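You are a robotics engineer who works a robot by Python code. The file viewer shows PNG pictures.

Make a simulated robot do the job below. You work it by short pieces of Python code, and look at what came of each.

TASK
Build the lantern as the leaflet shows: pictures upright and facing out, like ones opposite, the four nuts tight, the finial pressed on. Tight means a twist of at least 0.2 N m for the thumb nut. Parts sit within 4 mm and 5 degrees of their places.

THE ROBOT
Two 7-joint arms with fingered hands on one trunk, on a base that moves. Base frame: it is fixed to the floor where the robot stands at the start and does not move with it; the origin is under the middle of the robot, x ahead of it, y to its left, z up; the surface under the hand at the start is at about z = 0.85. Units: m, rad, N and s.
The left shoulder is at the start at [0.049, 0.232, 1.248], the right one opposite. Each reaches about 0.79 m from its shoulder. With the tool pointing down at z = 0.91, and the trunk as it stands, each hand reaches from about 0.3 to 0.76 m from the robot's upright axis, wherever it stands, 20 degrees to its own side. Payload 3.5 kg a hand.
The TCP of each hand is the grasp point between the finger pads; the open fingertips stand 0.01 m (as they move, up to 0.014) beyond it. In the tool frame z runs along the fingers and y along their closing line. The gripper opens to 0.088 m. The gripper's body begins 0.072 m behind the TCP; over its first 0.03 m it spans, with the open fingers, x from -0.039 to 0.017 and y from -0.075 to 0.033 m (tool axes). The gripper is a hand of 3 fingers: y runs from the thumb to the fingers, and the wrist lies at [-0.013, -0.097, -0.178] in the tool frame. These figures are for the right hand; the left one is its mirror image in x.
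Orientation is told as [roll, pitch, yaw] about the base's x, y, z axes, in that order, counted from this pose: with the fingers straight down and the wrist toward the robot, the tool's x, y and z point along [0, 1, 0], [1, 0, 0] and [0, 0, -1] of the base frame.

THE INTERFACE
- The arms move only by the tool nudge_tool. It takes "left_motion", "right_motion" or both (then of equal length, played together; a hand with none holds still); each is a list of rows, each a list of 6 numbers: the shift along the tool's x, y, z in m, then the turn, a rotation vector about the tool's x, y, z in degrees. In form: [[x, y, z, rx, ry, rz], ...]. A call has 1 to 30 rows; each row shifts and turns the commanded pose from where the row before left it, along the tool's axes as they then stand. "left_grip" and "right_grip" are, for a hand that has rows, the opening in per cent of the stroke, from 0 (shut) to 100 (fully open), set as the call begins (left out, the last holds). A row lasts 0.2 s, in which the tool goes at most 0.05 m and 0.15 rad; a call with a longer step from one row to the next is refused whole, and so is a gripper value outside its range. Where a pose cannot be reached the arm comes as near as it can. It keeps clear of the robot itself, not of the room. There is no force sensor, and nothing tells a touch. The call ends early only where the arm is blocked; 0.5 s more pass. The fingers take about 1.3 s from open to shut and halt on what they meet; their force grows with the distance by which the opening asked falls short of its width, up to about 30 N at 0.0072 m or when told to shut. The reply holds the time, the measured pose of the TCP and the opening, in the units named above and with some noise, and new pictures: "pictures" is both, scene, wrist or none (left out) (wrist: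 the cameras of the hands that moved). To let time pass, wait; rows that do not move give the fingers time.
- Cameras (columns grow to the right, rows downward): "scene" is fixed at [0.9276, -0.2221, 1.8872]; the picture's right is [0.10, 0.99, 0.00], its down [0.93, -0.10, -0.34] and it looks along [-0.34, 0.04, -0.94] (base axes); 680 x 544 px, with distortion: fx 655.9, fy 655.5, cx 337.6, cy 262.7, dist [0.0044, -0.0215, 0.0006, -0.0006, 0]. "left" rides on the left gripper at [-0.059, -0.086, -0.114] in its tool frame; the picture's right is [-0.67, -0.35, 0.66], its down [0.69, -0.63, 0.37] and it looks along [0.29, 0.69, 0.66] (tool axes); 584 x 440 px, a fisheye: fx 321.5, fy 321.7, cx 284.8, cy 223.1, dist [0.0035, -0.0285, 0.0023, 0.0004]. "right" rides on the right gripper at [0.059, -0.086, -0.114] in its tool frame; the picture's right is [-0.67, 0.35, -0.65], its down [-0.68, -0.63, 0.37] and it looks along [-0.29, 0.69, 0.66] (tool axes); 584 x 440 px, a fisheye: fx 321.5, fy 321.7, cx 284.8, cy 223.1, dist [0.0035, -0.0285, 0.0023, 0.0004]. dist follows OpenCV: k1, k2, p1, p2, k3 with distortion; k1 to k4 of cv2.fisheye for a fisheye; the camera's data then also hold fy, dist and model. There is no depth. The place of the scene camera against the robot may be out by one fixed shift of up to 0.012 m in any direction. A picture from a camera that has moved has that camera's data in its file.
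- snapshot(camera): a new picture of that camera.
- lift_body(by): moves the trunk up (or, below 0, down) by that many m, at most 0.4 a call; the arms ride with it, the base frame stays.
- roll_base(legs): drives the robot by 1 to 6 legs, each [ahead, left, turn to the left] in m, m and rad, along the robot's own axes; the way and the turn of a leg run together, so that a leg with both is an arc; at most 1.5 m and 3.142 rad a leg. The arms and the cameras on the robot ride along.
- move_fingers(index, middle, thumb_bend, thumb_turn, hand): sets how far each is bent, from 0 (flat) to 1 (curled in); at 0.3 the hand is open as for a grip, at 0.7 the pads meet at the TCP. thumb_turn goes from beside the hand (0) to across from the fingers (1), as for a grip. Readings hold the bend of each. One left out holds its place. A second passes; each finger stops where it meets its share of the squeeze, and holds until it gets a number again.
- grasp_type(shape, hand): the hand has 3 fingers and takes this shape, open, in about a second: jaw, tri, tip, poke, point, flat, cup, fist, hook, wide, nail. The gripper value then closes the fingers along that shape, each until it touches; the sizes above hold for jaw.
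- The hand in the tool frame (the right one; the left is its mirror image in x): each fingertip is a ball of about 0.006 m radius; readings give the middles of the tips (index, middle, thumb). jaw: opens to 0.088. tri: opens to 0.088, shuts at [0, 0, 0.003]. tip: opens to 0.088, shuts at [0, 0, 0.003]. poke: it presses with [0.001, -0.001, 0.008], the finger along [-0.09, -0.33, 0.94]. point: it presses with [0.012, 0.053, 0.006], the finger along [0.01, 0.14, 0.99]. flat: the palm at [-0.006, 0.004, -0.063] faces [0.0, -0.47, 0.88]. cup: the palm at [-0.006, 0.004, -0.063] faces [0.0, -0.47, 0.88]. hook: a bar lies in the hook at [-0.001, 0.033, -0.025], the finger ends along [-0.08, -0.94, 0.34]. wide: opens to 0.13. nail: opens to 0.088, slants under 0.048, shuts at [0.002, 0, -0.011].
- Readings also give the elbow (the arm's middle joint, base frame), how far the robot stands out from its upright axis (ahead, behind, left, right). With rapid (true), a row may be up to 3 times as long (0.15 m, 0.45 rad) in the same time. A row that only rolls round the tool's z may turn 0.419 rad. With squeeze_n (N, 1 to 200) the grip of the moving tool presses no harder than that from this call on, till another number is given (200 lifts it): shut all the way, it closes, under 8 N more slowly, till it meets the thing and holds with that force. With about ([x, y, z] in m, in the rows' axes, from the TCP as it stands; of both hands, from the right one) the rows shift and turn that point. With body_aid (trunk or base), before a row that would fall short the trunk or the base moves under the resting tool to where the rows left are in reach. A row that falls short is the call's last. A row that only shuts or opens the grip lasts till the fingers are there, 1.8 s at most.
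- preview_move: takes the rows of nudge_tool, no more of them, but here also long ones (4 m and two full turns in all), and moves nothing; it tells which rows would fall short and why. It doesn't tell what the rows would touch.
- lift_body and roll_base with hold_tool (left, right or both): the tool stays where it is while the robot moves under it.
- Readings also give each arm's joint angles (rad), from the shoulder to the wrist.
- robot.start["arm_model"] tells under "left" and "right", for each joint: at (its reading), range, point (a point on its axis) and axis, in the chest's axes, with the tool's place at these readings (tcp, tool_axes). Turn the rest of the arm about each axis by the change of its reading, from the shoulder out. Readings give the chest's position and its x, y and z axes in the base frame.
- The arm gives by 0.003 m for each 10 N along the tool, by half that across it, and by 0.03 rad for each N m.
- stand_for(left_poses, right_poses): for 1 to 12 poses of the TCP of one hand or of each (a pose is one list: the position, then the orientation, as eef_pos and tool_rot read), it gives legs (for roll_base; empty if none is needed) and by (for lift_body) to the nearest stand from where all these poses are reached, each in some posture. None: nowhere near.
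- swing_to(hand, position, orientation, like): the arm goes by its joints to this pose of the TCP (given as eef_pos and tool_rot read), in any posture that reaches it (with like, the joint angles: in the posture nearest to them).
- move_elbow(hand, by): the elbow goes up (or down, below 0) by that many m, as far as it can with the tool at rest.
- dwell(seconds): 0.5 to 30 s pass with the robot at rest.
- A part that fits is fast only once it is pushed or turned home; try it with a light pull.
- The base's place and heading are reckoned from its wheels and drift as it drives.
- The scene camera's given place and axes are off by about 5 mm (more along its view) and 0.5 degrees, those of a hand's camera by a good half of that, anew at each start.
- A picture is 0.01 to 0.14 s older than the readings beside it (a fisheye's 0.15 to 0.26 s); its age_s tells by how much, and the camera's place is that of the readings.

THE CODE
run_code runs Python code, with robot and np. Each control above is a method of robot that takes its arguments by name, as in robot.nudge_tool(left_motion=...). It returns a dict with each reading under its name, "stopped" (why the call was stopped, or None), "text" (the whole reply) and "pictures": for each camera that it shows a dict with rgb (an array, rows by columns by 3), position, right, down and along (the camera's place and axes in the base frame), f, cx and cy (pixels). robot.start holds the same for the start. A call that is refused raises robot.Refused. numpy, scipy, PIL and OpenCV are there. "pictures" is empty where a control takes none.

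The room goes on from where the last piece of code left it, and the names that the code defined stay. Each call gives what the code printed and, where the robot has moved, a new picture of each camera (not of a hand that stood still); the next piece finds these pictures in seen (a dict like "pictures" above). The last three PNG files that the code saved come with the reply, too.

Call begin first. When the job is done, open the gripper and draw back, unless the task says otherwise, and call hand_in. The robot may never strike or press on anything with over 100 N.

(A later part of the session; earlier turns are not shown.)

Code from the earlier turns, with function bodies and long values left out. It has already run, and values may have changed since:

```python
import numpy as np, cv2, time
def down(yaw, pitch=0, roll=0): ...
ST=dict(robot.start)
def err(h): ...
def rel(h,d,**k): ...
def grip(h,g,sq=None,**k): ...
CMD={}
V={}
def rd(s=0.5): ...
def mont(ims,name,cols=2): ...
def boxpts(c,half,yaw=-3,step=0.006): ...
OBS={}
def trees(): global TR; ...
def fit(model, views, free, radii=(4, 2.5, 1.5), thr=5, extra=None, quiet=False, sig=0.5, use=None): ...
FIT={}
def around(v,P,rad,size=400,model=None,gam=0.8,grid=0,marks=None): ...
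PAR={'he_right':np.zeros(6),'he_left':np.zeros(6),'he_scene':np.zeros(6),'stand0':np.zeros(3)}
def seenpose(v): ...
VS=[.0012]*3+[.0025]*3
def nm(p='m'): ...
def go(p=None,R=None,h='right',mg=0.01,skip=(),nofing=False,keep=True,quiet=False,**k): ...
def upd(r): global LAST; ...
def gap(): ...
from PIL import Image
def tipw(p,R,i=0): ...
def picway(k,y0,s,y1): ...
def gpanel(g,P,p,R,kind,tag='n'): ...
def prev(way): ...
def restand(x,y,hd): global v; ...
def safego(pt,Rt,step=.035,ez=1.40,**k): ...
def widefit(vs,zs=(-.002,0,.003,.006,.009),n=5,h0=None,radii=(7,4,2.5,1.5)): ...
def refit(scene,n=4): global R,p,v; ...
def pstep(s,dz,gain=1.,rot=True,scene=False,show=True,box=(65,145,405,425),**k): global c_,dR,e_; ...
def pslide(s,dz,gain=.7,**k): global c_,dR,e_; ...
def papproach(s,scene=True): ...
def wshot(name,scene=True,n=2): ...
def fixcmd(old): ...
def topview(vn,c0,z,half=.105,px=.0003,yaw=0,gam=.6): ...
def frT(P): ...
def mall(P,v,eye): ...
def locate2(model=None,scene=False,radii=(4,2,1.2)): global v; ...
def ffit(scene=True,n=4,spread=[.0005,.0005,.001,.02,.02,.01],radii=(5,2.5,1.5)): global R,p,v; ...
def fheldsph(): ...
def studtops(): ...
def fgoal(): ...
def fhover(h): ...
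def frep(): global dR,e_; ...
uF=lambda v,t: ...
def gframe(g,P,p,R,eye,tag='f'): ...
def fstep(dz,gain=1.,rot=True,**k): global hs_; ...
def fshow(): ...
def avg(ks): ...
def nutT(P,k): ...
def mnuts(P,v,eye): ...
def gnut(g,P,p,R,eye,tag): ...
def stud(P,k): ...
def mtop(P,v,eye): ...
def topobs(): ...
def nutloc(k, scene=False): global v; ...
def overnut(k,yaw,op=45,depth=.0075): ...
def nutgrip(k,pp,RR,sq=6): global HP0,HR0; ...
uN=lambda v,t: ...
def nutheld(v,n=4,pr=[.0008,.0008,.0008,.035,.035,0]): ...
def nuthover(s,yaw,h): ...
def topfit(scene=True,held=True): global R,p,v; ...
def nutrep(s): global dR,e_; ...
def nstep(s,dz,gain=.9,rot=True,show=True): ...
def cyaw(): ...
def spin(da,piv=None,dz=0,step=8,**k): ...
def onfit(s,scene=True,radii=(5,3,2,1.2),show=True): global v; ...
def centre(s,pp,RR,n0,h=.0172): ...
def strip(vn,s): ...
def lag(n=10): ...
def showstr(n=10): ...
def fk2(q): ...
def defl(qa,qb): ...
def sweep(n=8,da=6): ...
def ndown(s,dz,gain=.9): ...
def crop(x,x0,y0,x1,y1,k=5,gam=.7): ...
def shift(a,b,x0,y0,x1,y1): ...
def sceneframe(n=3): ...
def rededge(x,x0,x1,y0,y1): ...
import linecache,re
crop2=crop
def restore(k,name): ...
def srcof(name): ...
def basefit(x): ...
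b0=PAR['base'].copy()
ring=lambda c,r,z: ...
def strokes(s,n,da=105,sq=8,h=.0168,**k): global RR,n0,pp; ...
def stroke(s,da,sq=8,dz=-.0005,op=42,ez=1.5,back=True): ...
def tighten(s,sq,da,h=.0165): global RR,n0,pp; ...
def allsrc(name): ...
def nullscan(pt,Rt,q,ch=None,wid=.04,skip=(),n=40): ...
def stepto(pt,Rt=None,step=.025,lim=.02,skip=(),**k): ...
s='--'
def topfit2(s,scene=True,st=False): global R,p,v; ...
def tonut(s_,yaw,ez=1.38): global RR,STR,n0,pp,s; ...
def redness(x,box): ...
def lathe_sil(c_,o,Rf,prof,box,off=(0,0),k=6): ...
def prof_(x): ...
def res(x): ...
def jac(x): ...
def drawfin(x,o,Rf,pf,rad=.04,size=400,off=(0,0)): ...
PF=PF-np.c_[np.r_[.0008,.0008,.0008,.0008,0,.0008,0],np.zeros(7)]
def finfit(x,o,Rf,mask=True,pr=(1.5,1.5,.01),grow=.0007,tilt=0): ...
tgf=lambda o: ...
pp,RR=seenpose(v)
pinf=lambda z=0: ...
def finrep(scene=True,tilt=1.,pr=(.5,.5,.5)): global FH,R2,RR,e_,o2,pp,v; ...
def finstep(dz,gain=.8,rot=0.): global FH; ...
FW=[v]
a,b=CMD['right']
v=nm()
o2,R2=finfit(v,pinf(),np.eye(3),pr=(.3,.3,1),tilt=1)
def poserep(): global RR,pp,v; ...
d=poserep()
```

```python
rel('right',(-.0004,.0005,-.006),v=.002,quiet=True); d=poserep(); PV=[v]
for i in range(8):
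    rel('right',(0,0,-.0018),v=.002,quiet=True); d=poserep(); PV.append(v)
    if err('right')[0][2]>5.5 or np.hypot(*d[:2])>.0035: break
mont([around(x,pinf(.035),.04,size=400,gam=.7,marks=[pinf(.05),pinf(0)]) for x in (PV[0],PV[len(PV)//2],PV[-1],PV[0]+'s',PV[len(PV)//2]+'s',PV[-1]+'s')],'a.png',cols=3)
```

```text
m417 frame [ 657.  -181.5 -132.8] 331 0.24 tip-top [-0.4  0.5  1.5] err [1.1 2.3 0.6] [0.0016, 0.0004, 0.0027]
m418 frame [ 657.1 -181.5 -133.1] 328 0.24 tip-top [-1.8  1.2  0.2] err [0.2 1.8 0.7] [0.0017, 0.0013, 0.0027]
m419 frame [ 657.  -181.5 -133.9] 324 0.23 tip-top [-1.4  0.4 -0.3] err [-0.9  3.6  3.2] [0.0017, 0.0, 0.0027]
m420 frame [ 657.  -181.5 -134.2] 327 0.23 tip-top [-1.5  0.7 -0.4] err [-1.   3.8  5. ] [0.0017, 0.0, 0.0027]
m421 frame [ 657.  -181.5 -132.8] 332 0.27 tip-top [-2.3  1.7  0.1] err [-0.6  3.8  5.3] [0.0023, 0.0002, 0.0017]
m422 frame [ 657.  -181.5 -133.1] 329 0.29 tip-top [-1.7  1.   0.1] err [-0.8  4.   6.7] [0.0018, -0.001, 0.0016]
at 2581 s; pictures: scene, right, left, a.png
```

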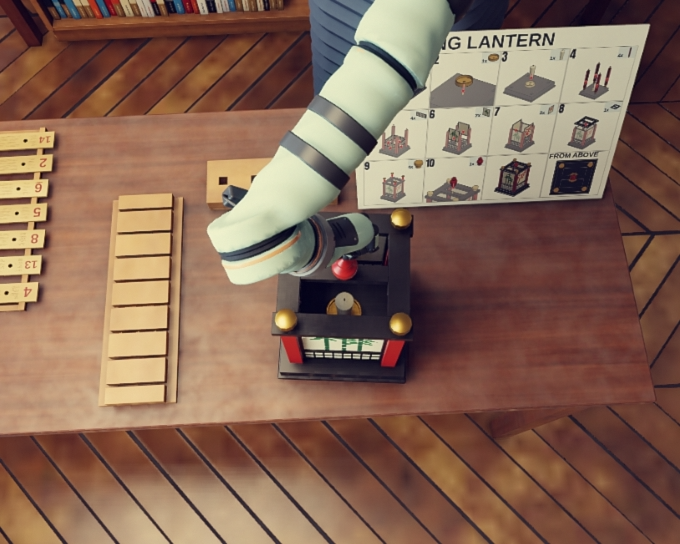

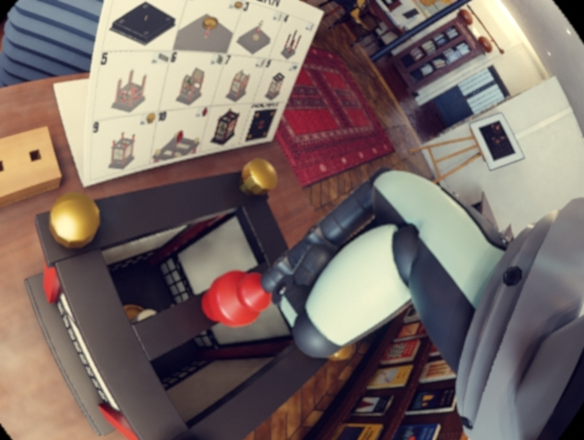

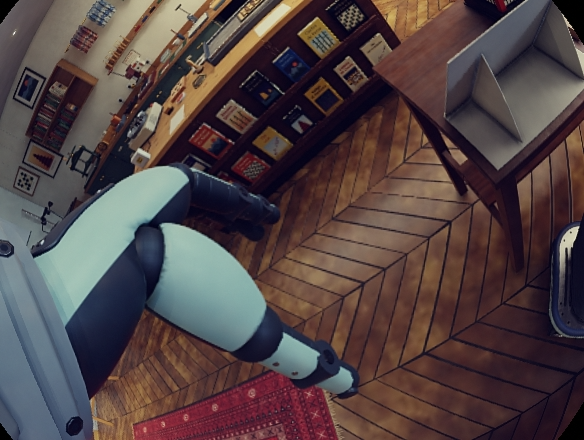

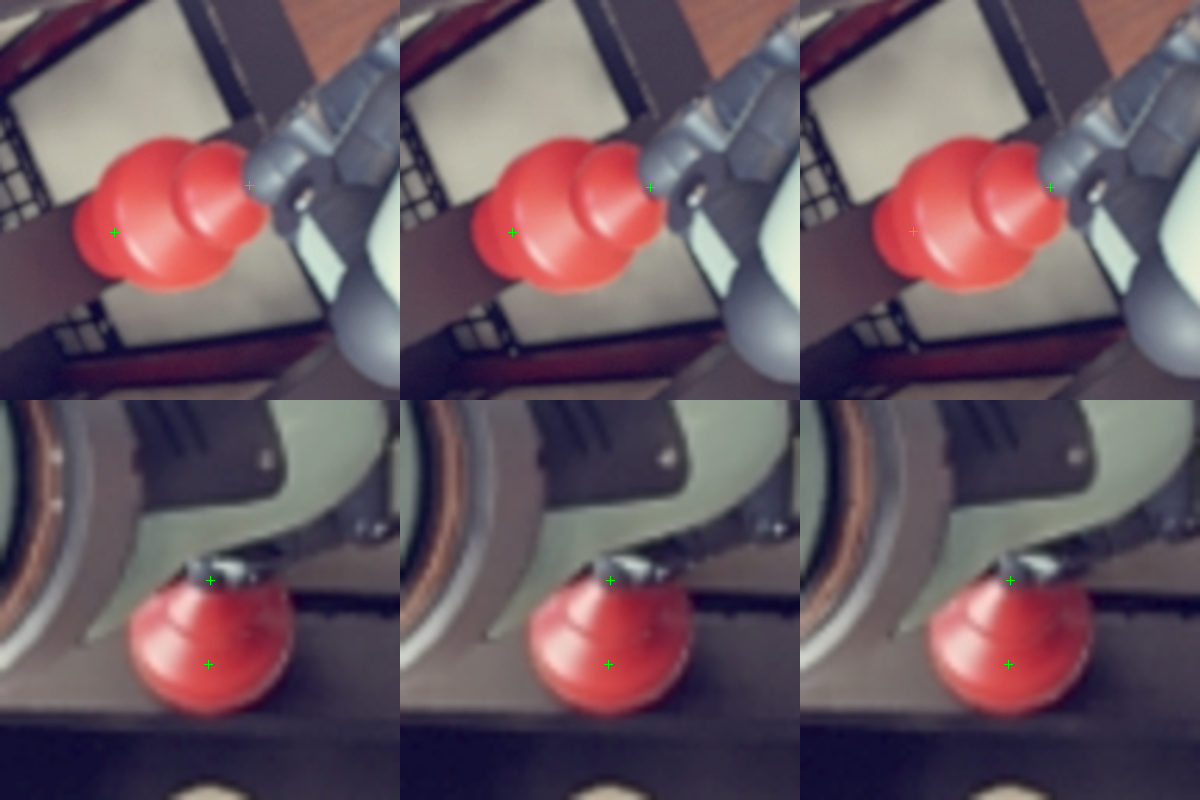

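```python
rel('right',(0,0,.04),v=.006,quiet=True)
upd(robot.grasp_type(shape='tri',hand='right')); grip('right',60,quiet=True); rd(.5)
def poser():
    global v,pp,RR
    v=nm(); wshot(v,scene=True,n=3); V[v]['polys']=V[v]['polys']+[[(200,235),(330,235),(330,330),(200,330)]]
    fit(mtop,[v,v+'s'],{'fr':[.001,.001,0,0,0,.008],'v_'+v:VS},radii=(6,4,2,1.2),quiet=True,use=lambda v,t:t[:2]=='fo'); pp,RR=seenpose(v)
    d=pp-pinf(); print(v,'frame',(PAR['fr'][[0,1,5]]*1000).round(1),len(FIT[v][1]),np.median(np.abs(FIT[v][1])).round(2),'tcp-foot',(d*1000).round(1),'read z',ST['right_eef_pos'][2],'err',err('right')[0].round(1),'w',ST['right_grip_width']); return d
d=poser(); want=np.array([0,0,.025])-RR@np.array([0,-.0015,0])
rel('right',want-d+[0,0,.02],v=.006,quiet=True); d=poser(); assert np.abs((want-d)[:2]).max()<.004
rel('right',want-d,v=.004,quiet=True); d=poser()
if np.abs(want-d).max()>.0008: rel('right',(want-d)*.8,v=.002,quiet=True); d=poser()
mont([drawfin(v,pinf(),np.eye(3),pf_,size=550,rad=.045) for pf_ in([],PF)],'a.png',cols=2)
```

```text
m423 frame [ 656.9 -181.5 -133.7] 313 0.21 tcp-foot [ 1.6 -0.1 89.8] read z 1.1758 err [ 2.3  1.6 -1.6] w 0.0537
m424 frame [ 657.  -181.4 -132.8] 308 0.25 tcp-foot [-0.5  1.4 45.2] read z 1.1317 err [ 1.5  1.7 -0.9] w 0.0537
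m425 frame [ 657.1 -181.4 -133.3] 337 0.28 tcp-foot [-0.5  1.1 25.8] read z 1.1131 err [2.3 1.7 0.7] w 0.0537
at 2591 s; pictures: scene, right, left, a.png
```

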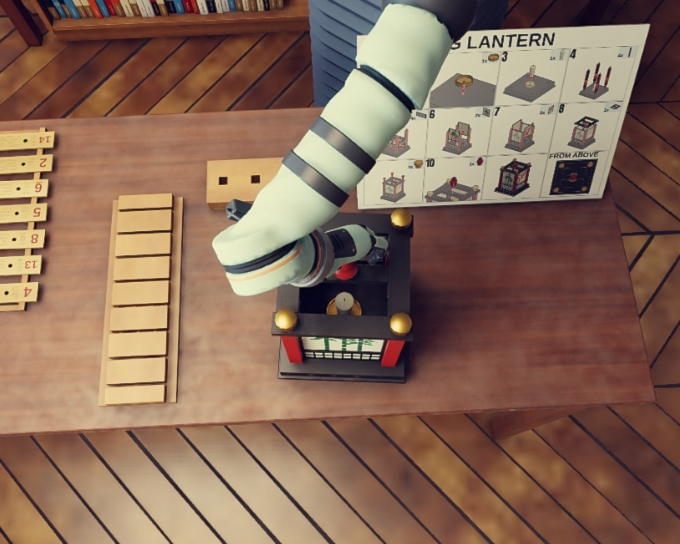

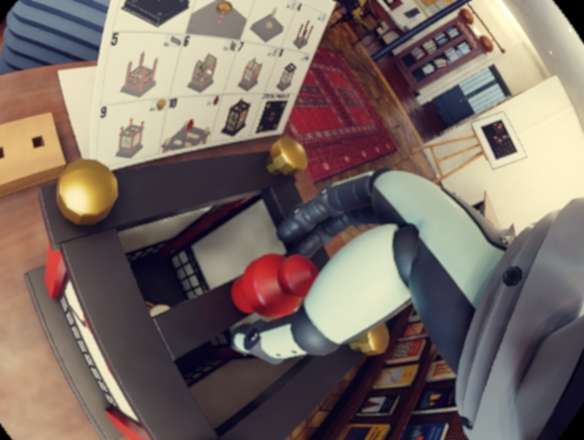

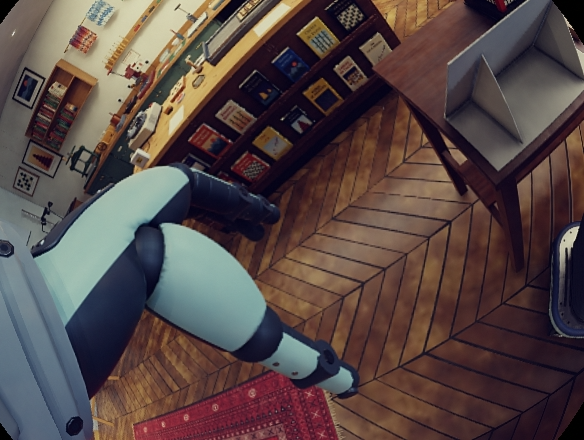

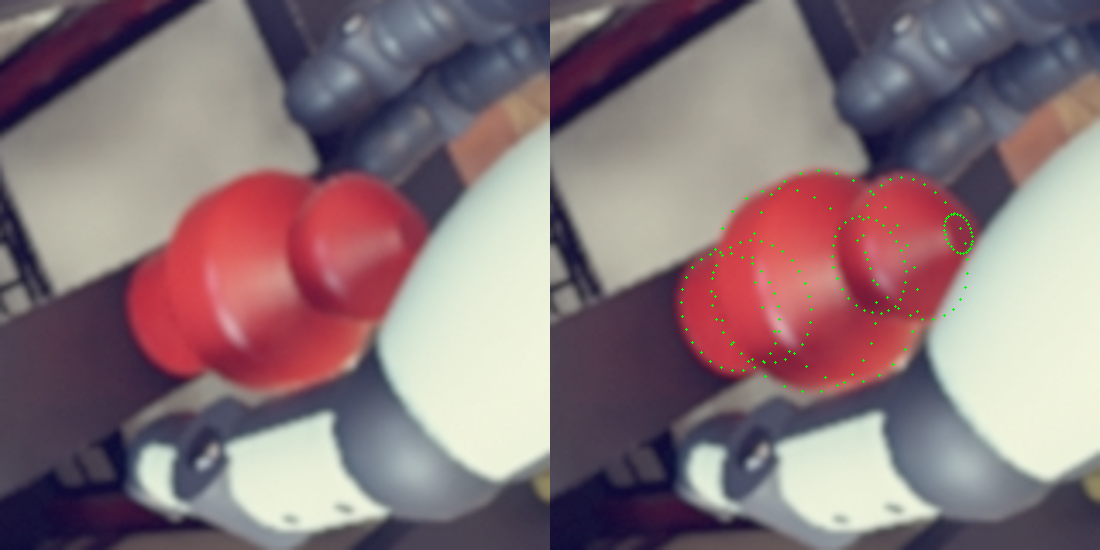

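```python
grip('right',0,sq=6,quiet=True); rd(1); v=nm(); wshot(v,scene=True,n=3); va=v; print(ST['right_grip_width'],err('right')[0].round(1))
def rep(x): print('  finial',shift(va,x,236,256,300,296),'frame bar',shift(va,x,150,300,222,365),'nut',shift(va,x,55,158,122,228),'leaflet',shift(va,x,100,90,230,160),'post feet',rededge(x+'s',294,301,358,369),rededge(x+'s',383,391,360,371))
rep(va)
for i in range(3):
    rel('right',(0,0,.0012),v=.002,quiet=True); v=nm(); wshot(v,scene=True,n=3); print(err('right')[0].round(1),ST['right_grip_width']); rep(v)
mont([crop2(x,140,235,330,375,3,.7) for x in (va,v)],'a.png',cols=2)
```

```text
0.0241 [2.5 1.4 0.6]
  finial [-0.  0.] frame bar [ 0. -0.] nut [0. 0.] leaflet [0. 0.] post feet 362.96 366.29
[ 2.5  1.4 -0.6] 0.0241
  finial [0.01 0.01] frame bar [ 0.01 -0.02] nut [ 0. -0.] leaflet [-0. -0.] post feet 362.97 366.28
[ 1.2  2.1 -1.1] 0.0237
  finial [-0.6   0.57] frame bar [-0.12  0.49] nut [-0.26  0.81] leaflet [-0.2   0.41] post feet 362.96 366.29
[ 1.3  2.2 -1.8] 0.0236
  finial [-1.15  0.67] frame bar [-0.5   0.48] nut [-0.42  1.15] leaflet [-0.42  0.66] post feet 362.97 366.29
at 2597 s; pictures: scene, right, a.png
```

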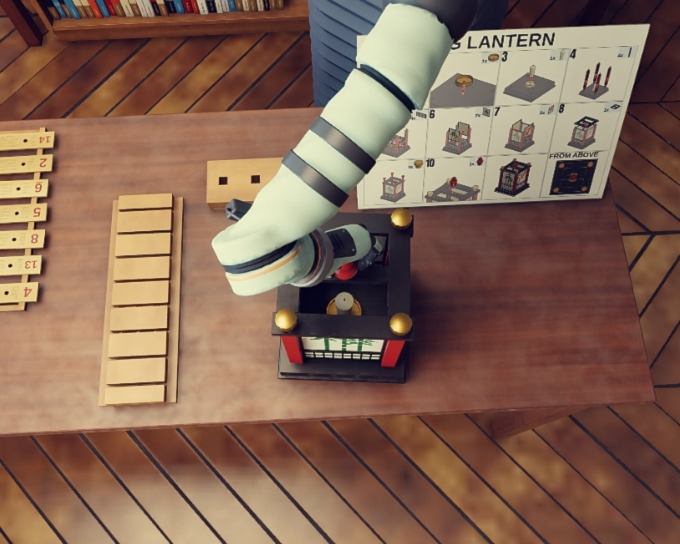

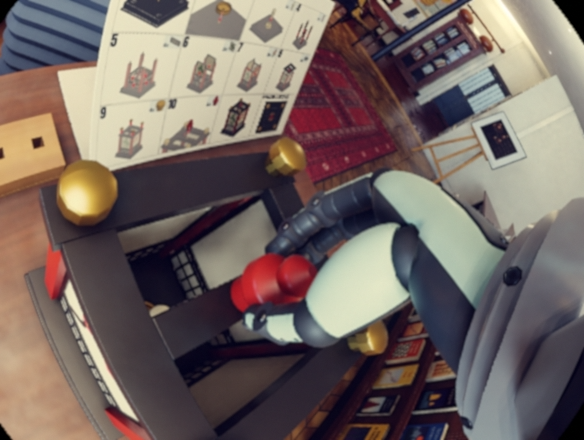

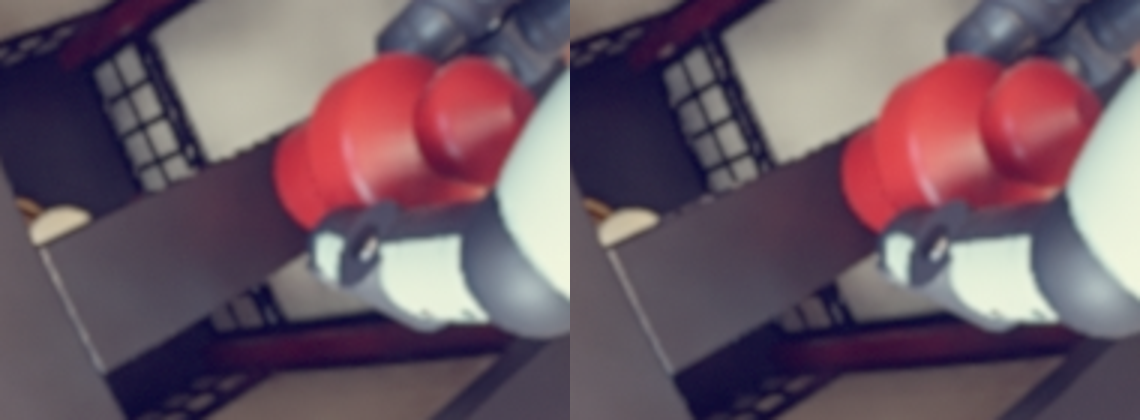

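```python
rel('right',(0,0,.0012),v=.002,quiet=True); v=nm(); wshot(v,scene=True,n=3); print(err('right')[0].round(1),ST['right_grip_width']); rep(v); vb=v
rel('right',(0,0,-.0048),v=.002,quiet=True); v=nm(); wshot(v,scene=True,n=3); print(err('right')[0].round(1),ST['right_grip_width']); rep(v)
grip('right',60,quiet=True); rd(.5); v=nm(); wshot(v,scene=True,n=3); rep(v)
mont([crop2(x,140,235,330,375,3,.7) for x in (va,vb)],'a.png',cols=2)
```

```text
[ 2.4  1.9 -3.7] 0.0239
  finial [-1.8   0.64] frame bar [-1.    0.33] nut [-0.94  0.95] leaflet [-0.47  0.64] post feet 362.96 366.27
[ 2.3  0.6 -0.3] 0.0235
  finial [-0.15  0.92] frame bar [-0.1   0.83] nut [-0.72  0.83] leaflet [-0.01  0.23] post feet 362.95 366.28
  finial [0.67 1.93] frame bar [0.2  1.55] nut [-1.14  1.11] leaflet [0.01 0.23] post feet 362.95 366.27
at 2602 s; pictures: scene, right, a.png
```

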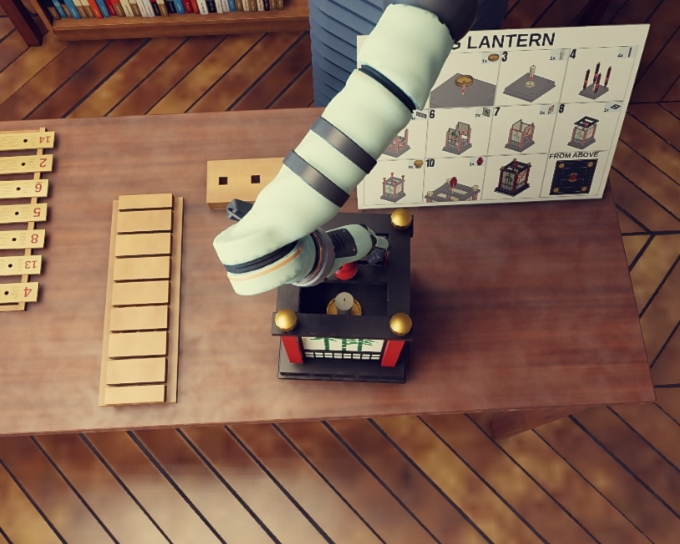

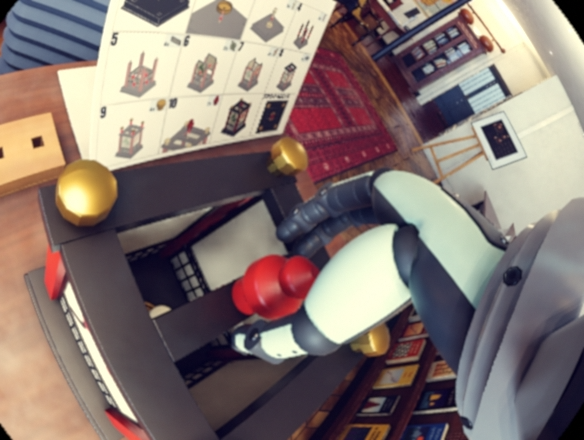

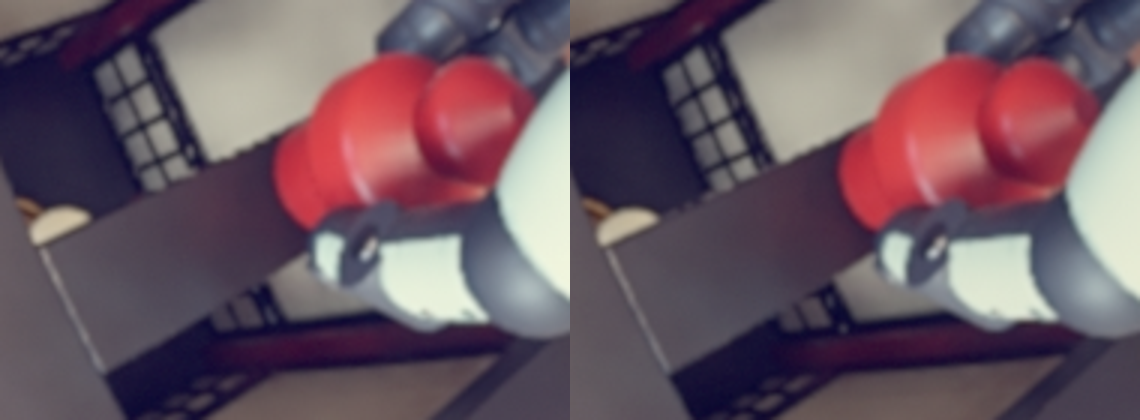

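```python
OBS['fin']=boxpts(pinf(.025),(.014,.014,.026),0,.005); trees()
rel('right',(0,0,.06),v=.008,quiet=True)
upd(robot.grasp_type(shape='poke',hand='right')); rd(1)
def pressnut(s_,yaw,ez=1.36,lim=5.5):
    global s
    s=s_; top=lambda: frT(PAR)[0]+frT(PAR)[1]@np.r_[PAR['st'+s][:2],PAR['fd'][4]+.0207]
    Rt=down(yaw); tp=np.array([.002,.001,.0085]); pt=top()-Rt@tp
    safego(np.r_[pt[:2],1.175],Rt,step=.05,ez=ez,nofing=True); go(pt+[0,0,.015],v=.008,skip=('nutS'+s,'P'+s),nofing=True,quiet=True)
    def where():
        global v
        v=nm(); wshot(v,scene=True,n=2); V[v]['polys']=V[v]['polys']+[[(200,235),(330,235),(330,330),(200,330)]]
        fit(mtop,[v,v+'s'],{'fr':[.001,.001,0,0,0,.008],'v_'+v:VS},radii=(7,4,2,1.2),quiet=True,use=lambda v,t:t[:2]=='fo'); a,b=seenpose(v)
        return a+b@np.array(ST['right_fingertips'][0])-[0,0,.006]-top()
    d=where(); assert np.hypot(*d[:2])<.006 and abs(d[2]-.015)<.006,d
    rel('right',-d+[0,0,.003],v=.003,quiet=True); d=where(); e0=err('right')[0][2]; v0=v; out=[(d*1000).round(1)]
    for i in range(6):
        rel('right',(0,0,-.0022),v=.002,quiet=True); out.append(round(err('right')[0][2]-e0,1))
        if out[-1]>lim: break
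    d=where(); print(s,*out,'tip-top',(d*1000).round(1),'frame',(PAR['fr'][[0,1,5]]*1000).round(1)); v1=v
    rel('right',(0,0,.02),v=.005,quiet=True); a,b=CMD['right']; go(np.r_[a[:2],1.175],v=.012,quiet=True,skip=('nutS'+s,'P'+s),nofing=True)
    return [around(x,top(),.04,size=350,gam=.7) for x in (v0,v1)]
ims=pressnut('+-',60)+pressnut('++',80,ez=1.33)
mont(ims,'a.png',cols=4)
```

```text
r at [ 0.7203 -0.2598  1.1746] [ 0.1  0.1 59.9] err [ 2.2  1.5 -0.4] w 0.0 q [1.4 1.2 2.1 0.9 1.2 2.3 0.4] elz 1.36 (0.121, 'palm', 'nutS+-')
+- [-0.5 -0.9  5.4] 2.0 5.0 6.8 tip-top [-1.8 -0.7  4.5] frame [ 657.  -181.3 -136. ]
r at [ 0.7397 -0.1184  1.1732] [-0.2  0.3 79.9] err [ 2.9  3.6 -1.8] w 0.0 q [1.6 1.  2.1 0.9 1.  2.2 0.3] elz 1.38 (0.12, 'palm', 'fin')
++ [-0.7 -0.3  4.5] 1.8 5.0 7.1 tip-top [-1.6  0.6  4.1] frame [ 656.9 -181.2 -134.7]
at 2633 s; pictures: scene, right, a.png
```

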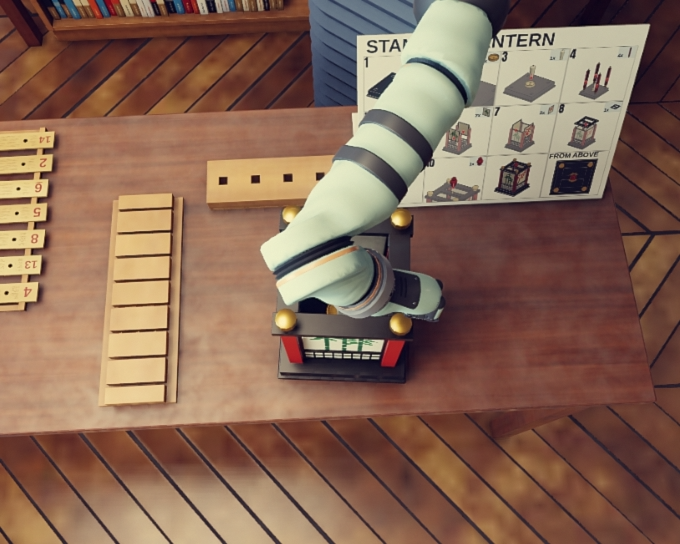

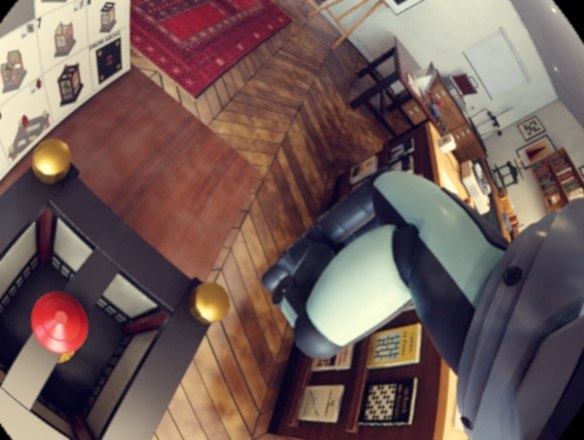

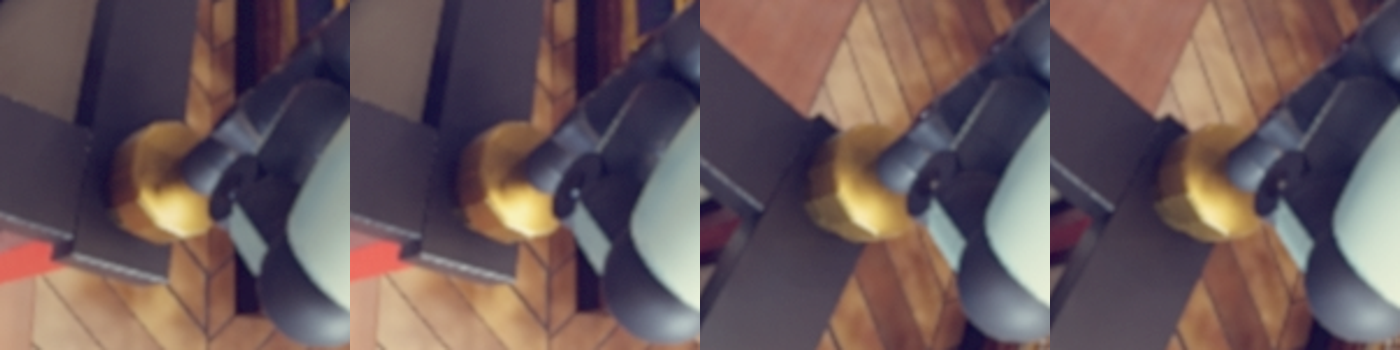

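```python
exec(allsrc('pressnut').replace('+.0207]','+.0245]').replace('lim=5.5','lim=5.0'))
ims=pressnut('-+',120,ez=1.38)+pressnut('--',120,ez=1.38)
mont(ims,'a.png',cols=4)
```

```text
r at [ 0.5999 -0.1002  1.1735] [  0.1   0.  119.8] err [ 1.9  0.9 -1.5] w 0.0 q [ 2.   0.9  2.2  1.5  0.4  2.1 -0.5] elz 1.47 (0.109, 'palm', 'fin')
-+ [-0.4  0.1  3.1] 0.9 2.9 2.4 4.7 5.9 tip-top [ 0.   0.8 -0.2] frame [ 657.  -181.7 -132.2]
r at [ 0.5811 -0.2398  1.1723] [  0.1  -0.1 119.8] err [ 0.9  2.4 -2.7] w 0.0 q [ 2.   1.3  2.2  1.3  0.1  2.2 -0.7] elz 1.46 (0.109, 'palm', 'fin')
-- [-0.5 -1.5  2.4] -0.4 1.5 3.5 4.8 6.7 tip-top [-1.4  0.8  2.4] frame [ 657.1 -181.4 -133.2]
at 2660 s; pictures: scene, right, a.png
```

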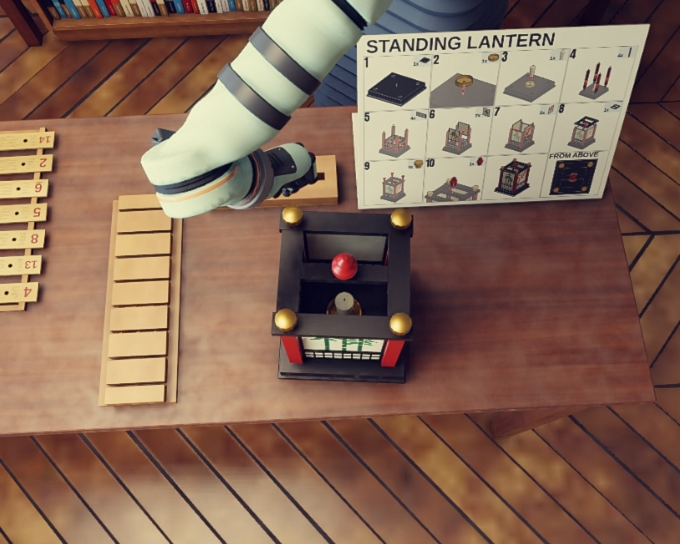

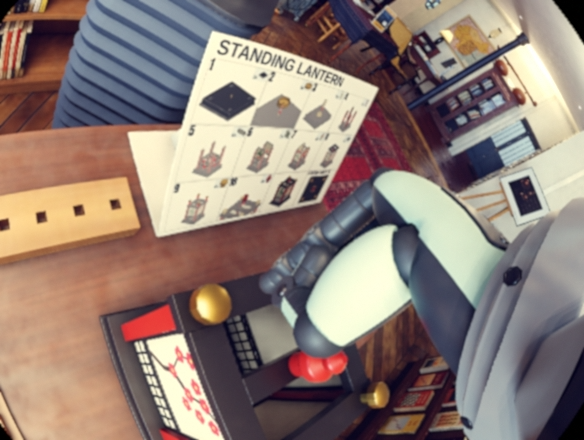

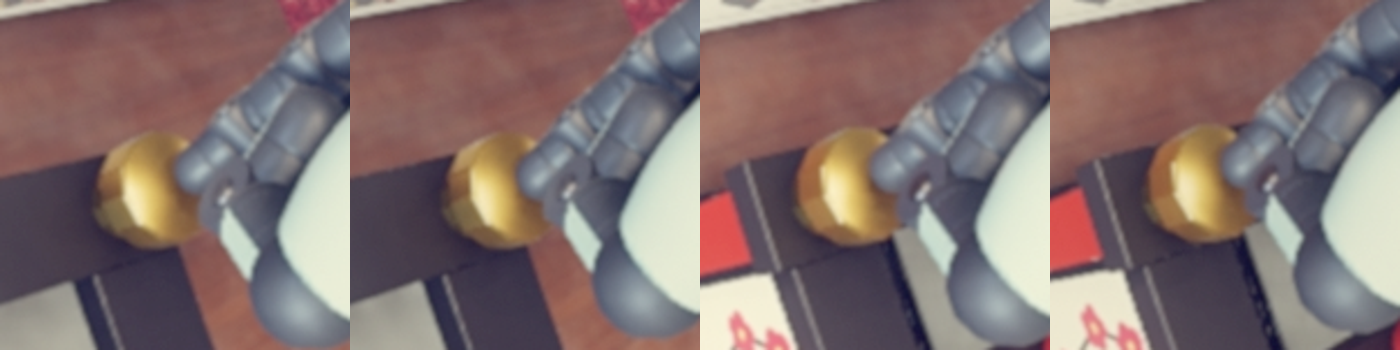

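```python
upd(robot.grasp_type(shape='jaw',hand='right')); grip('right',100,quiet=True)
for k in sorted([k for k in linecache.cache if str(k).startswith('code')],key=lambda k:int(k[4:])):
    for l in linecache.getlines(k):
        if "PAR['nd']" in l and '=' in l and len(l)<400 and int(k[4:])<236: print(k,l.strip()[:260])
IV=[]
for pt,yw in [((.62,-.33,1.17),150),((.63,-.38,1.10),135),((.52,-.33,1.14),70),((.49,-.24,1.16),45)]:
    safego(np.array(pt),down(yw),step=.05,ez=1.38); v=nm(); wshot(v,scene=True,n=3); IV.append(v); PAR['v_'+v]=np.zeros(6)
mont([crop2(x,0,0,584,440,1,.75).resize((876,660),Image.BICUBIC) for x in IV],'a.png',cols=2)
```

```text
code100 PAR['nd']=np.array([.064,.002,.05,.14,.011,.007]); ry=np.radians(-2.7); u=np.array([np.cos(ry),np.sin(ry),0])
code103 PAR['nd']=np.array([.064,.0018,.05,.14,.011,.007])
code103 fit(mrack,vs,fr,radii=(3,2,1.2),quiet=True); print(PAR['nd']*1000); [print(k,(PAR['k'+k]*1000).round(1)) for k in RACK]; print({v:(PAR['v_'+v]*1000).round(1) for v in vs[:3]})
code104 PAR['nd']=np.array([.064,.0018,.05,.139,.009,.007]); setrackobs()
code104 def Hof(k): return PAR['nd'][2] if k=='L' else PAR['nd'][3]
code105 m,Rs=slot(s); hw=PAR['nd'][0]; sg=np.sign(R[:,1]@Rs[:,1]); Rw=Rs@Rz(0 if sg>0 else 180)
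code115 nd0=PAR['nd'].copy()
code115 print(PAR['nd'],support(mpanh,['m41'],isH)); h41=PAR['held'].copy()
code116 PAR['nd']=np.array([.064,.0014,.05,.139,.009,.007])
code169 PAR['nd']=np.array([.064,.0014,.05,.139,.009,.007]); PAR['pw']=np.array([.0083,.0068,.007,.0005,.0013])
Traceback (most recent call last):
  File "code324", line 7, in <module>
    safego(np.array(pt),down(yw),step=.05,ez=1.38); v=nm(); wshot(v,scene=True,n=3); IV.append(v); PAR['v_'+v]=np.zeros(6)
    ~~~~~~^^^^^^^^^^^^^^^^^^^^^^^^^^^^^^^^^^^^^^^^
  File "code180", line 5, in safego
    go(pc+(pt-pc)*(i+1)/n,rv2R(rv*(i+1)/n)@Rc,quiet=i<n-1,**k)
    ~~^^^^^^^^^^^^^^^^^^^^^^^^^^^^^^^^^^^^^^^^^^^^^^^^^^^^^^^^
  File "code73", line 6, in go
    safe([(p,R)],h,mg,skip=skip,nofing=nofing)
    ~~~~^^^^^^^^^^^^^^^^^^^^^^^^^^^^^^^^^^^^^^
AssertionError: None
at 2664 s; pictures: scene, right
```

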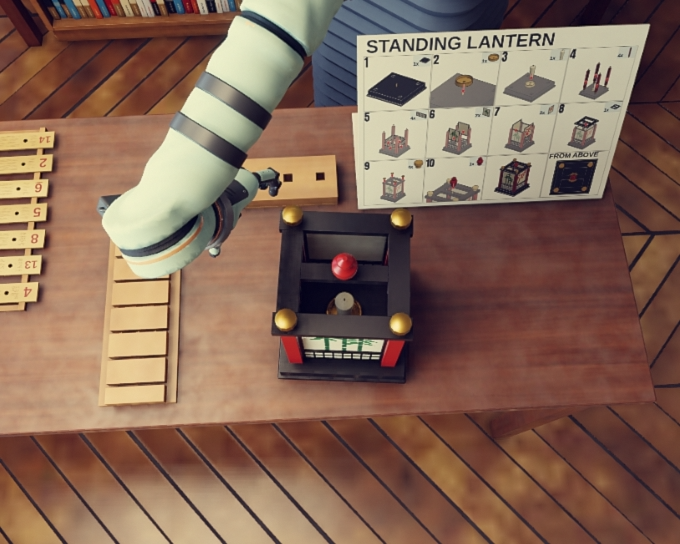

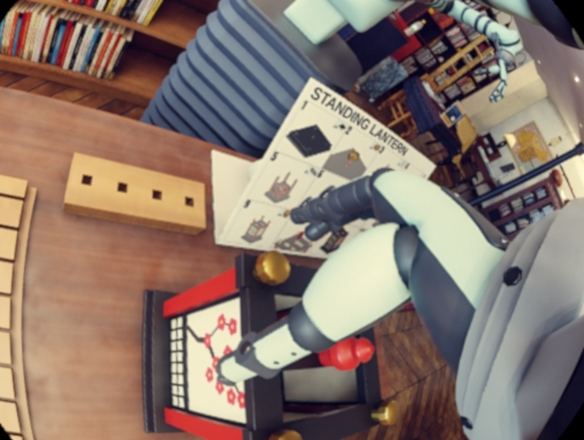

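```python
PAR['nd']=np.array([.064,.0014,.05,.139,.009,.007]); IV=[]
for pt,yw in [((.62,-.32,1.17),90),((.68,-.33,1.15),55),((.58,-.35,1.15),20),((.53,-.28,1.17),10)]:
    try: safego(np.array(pt),down(yw),step=.05,ez=1.36)
    except AssertionError as e: print('skip',pt,e); continue
    v=nm(); wshot(v,scene=True,n=3); IV.append(v); PAR['v_'+v]=np.zeros(6)
mont([crop2(x,0,0,584,440,1,.75).resize((876,660),Image.BICUBIC) for x in IV],'a.png',cols=2)
```

```text
r at [ 0.6207 -0.3189  1.1684] [-0.1  0.4 90.1] err [ 0.7  1.1 -1.6] w 0.0833 q [ 1.7  1.5  2.3  0.9  0.4  2.3 -0.3] elz 1.42 (0.134, 'palm', 'nutS--')
r at [ 0.6798 -0.3281  1.1488] [-0.   0.1 54.8] err [-0.2  1.9 -1.2] w 0.0833 q [1.4 1.4 2.3 0.9 1.  2.1 0.4] elz 1.37 (0.112, 'palm', 'nutS+-')
r at [ 0.5817 -0.3486  1.1473] [-0.5  0.  20. ] err [ 1.7  1.4 -2.7] w 0.0833 q [1.5 1.2 2.  1.7 1.3 2.  0.4] elz 1.39 (0.134, 'palm', 'nutS--')
r at [ 0.5297 -0.2751  1.1688] [-0.5  0.1  9.7] err [-0.3  4.9 -1.2] w 0.0833 q [1.7 0.9 1.9 2.2 1.3 2.  0.4] elz 1.4 (0.124, 'palm', 'nutS--')
at 2678 s; pictures: scene, right, a.png
```

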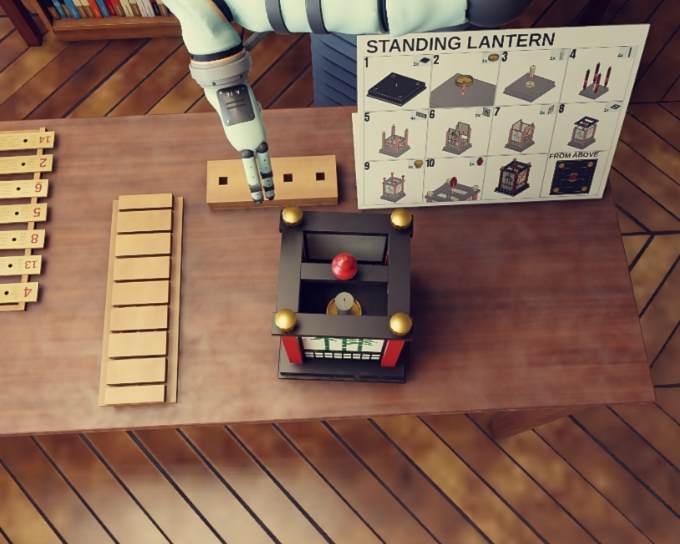

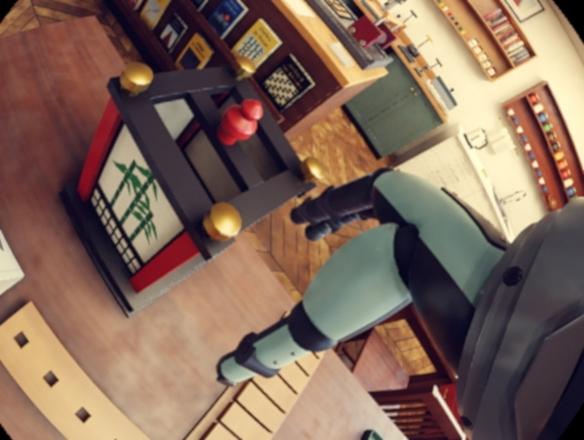

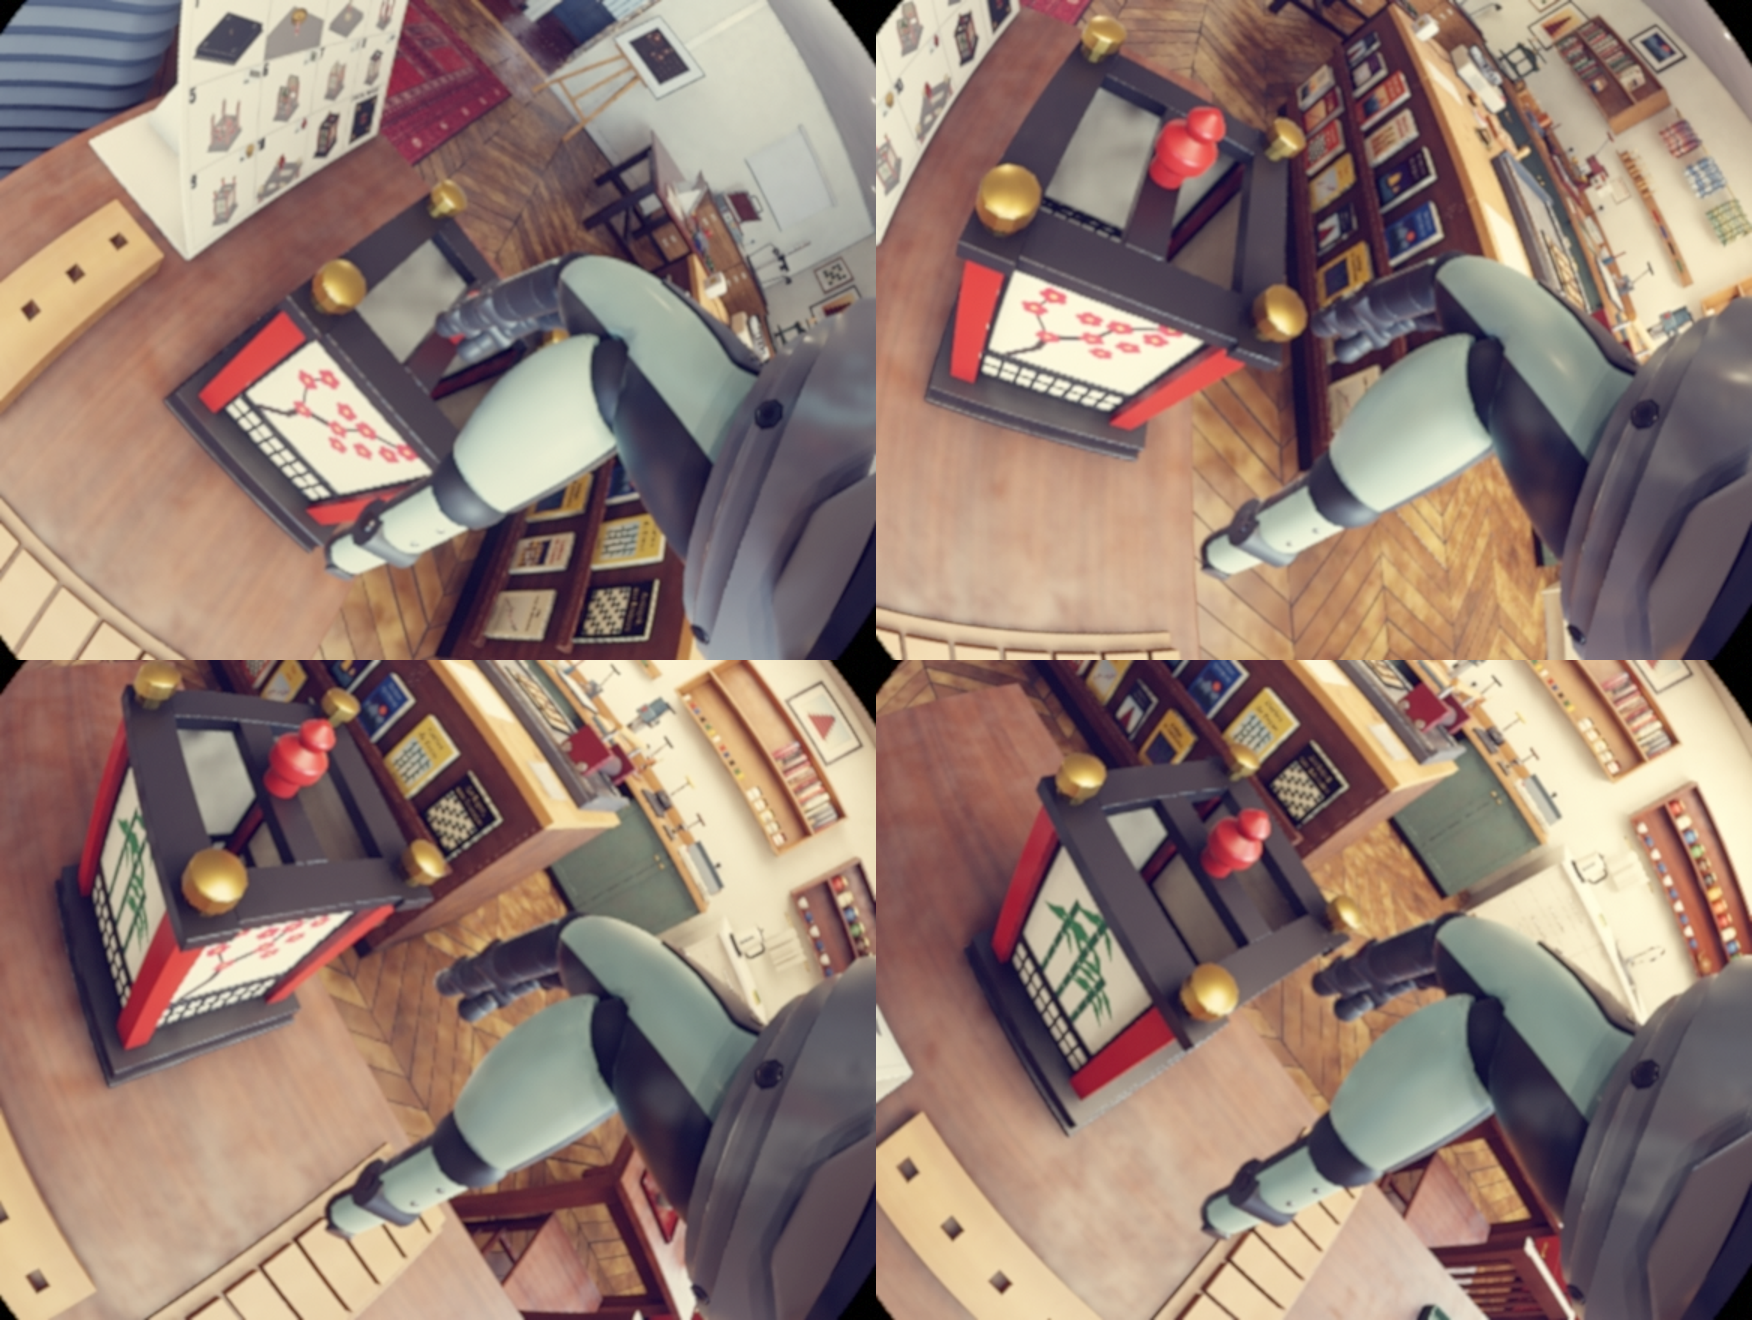

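```python
PAR['base']=np.r_[PAR['fr'][0],PAR['fr'][1],b0[2],PAR['fr'][5]]
vs=IV+[IV[-1]+'s']; vf={'v_'+x:VS for x in IV}
fit(mtop,vs,{'fr':[.001,.001,0,0,0,.008],**vf},radii=(7,4,2,1.2),quiet=True,use=lambda v,t:t[:2]=='fo')
fit(mall,vs,{'fr':[.003,.003,.002,.01,.01,.02],'base':[.003,.003,0,.02],**vf},radii=(3,2,1.2),quiet=True)
print('frame',(PAR['fr']*1000).round(1),'base',(PAR['base']*1000).round(1),[(len(FIT[x][1]),np.median(np.abs(FIT[x][1])).round(2)) for x in vs])
for x in IV[1:]:
    o2,R2=finfit(x,pinf(),np.eye(3),pr=(.3,.3,1),tilt=1,mask=False); print(((o2-pinf())*1000).round(1),np.degrees(R2[:2,2]).round(1))
ims=[around(x,np.r_[PAR['fr'][:2],.99],.17,size=600,gam=.7,model=mall) for x in IV[1:]]
ims+=[drawfin(x,pinf(),np.eye(3),PF[:1],size=600,rad=.04) for x in IV[1:]]
mont(ims,'a.png',cols=3)
mont([around(x,stud(PAR,k),.028,size=400,gam=.6) for x,k in ((IV[1],'-+'),(IV[1],'++'),(IV[2],'+-'),(IV[1],'--'))]+[around(x,stud(PAR,k),.028,size=400,gam=.6,model=mtop) for x,k in ((IV[1],'-+'),(IV[1],'++'),(IV[2],'+-'),(IV[1],'--'))],'b.png',cols=4)
```

```text
frame [ 657.4 -181.6 1077.1   -7.6   -0.1 -136. ] base [ 657.2 -180.9  885.4 -127.5] [(607, np.float64(0.35)), (993, np.float64(0.38)), (1120, np.float64(0.35)), (949, np.float64(0.31)), (711, np.float64(0.29))]
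m446 fit [-0.2  0.1  0.2 -1.8  0.6] 134.9
[-0.4 -0.6  0.2] [0.6 1.8]
m447 fit [ 0.1 -0.1 -0.2 -1.1  0.6] 164.9
[-0.2 -0.5 -0.2] [0.6 1.1]
m448 fit [ 0.   0.  -0.3 -2.1 -0.1] 168.3
[ 0.1 -0.8 -0.3] [-0.1  2.1]
at 2678 s; pictures: a.png, b.png
```

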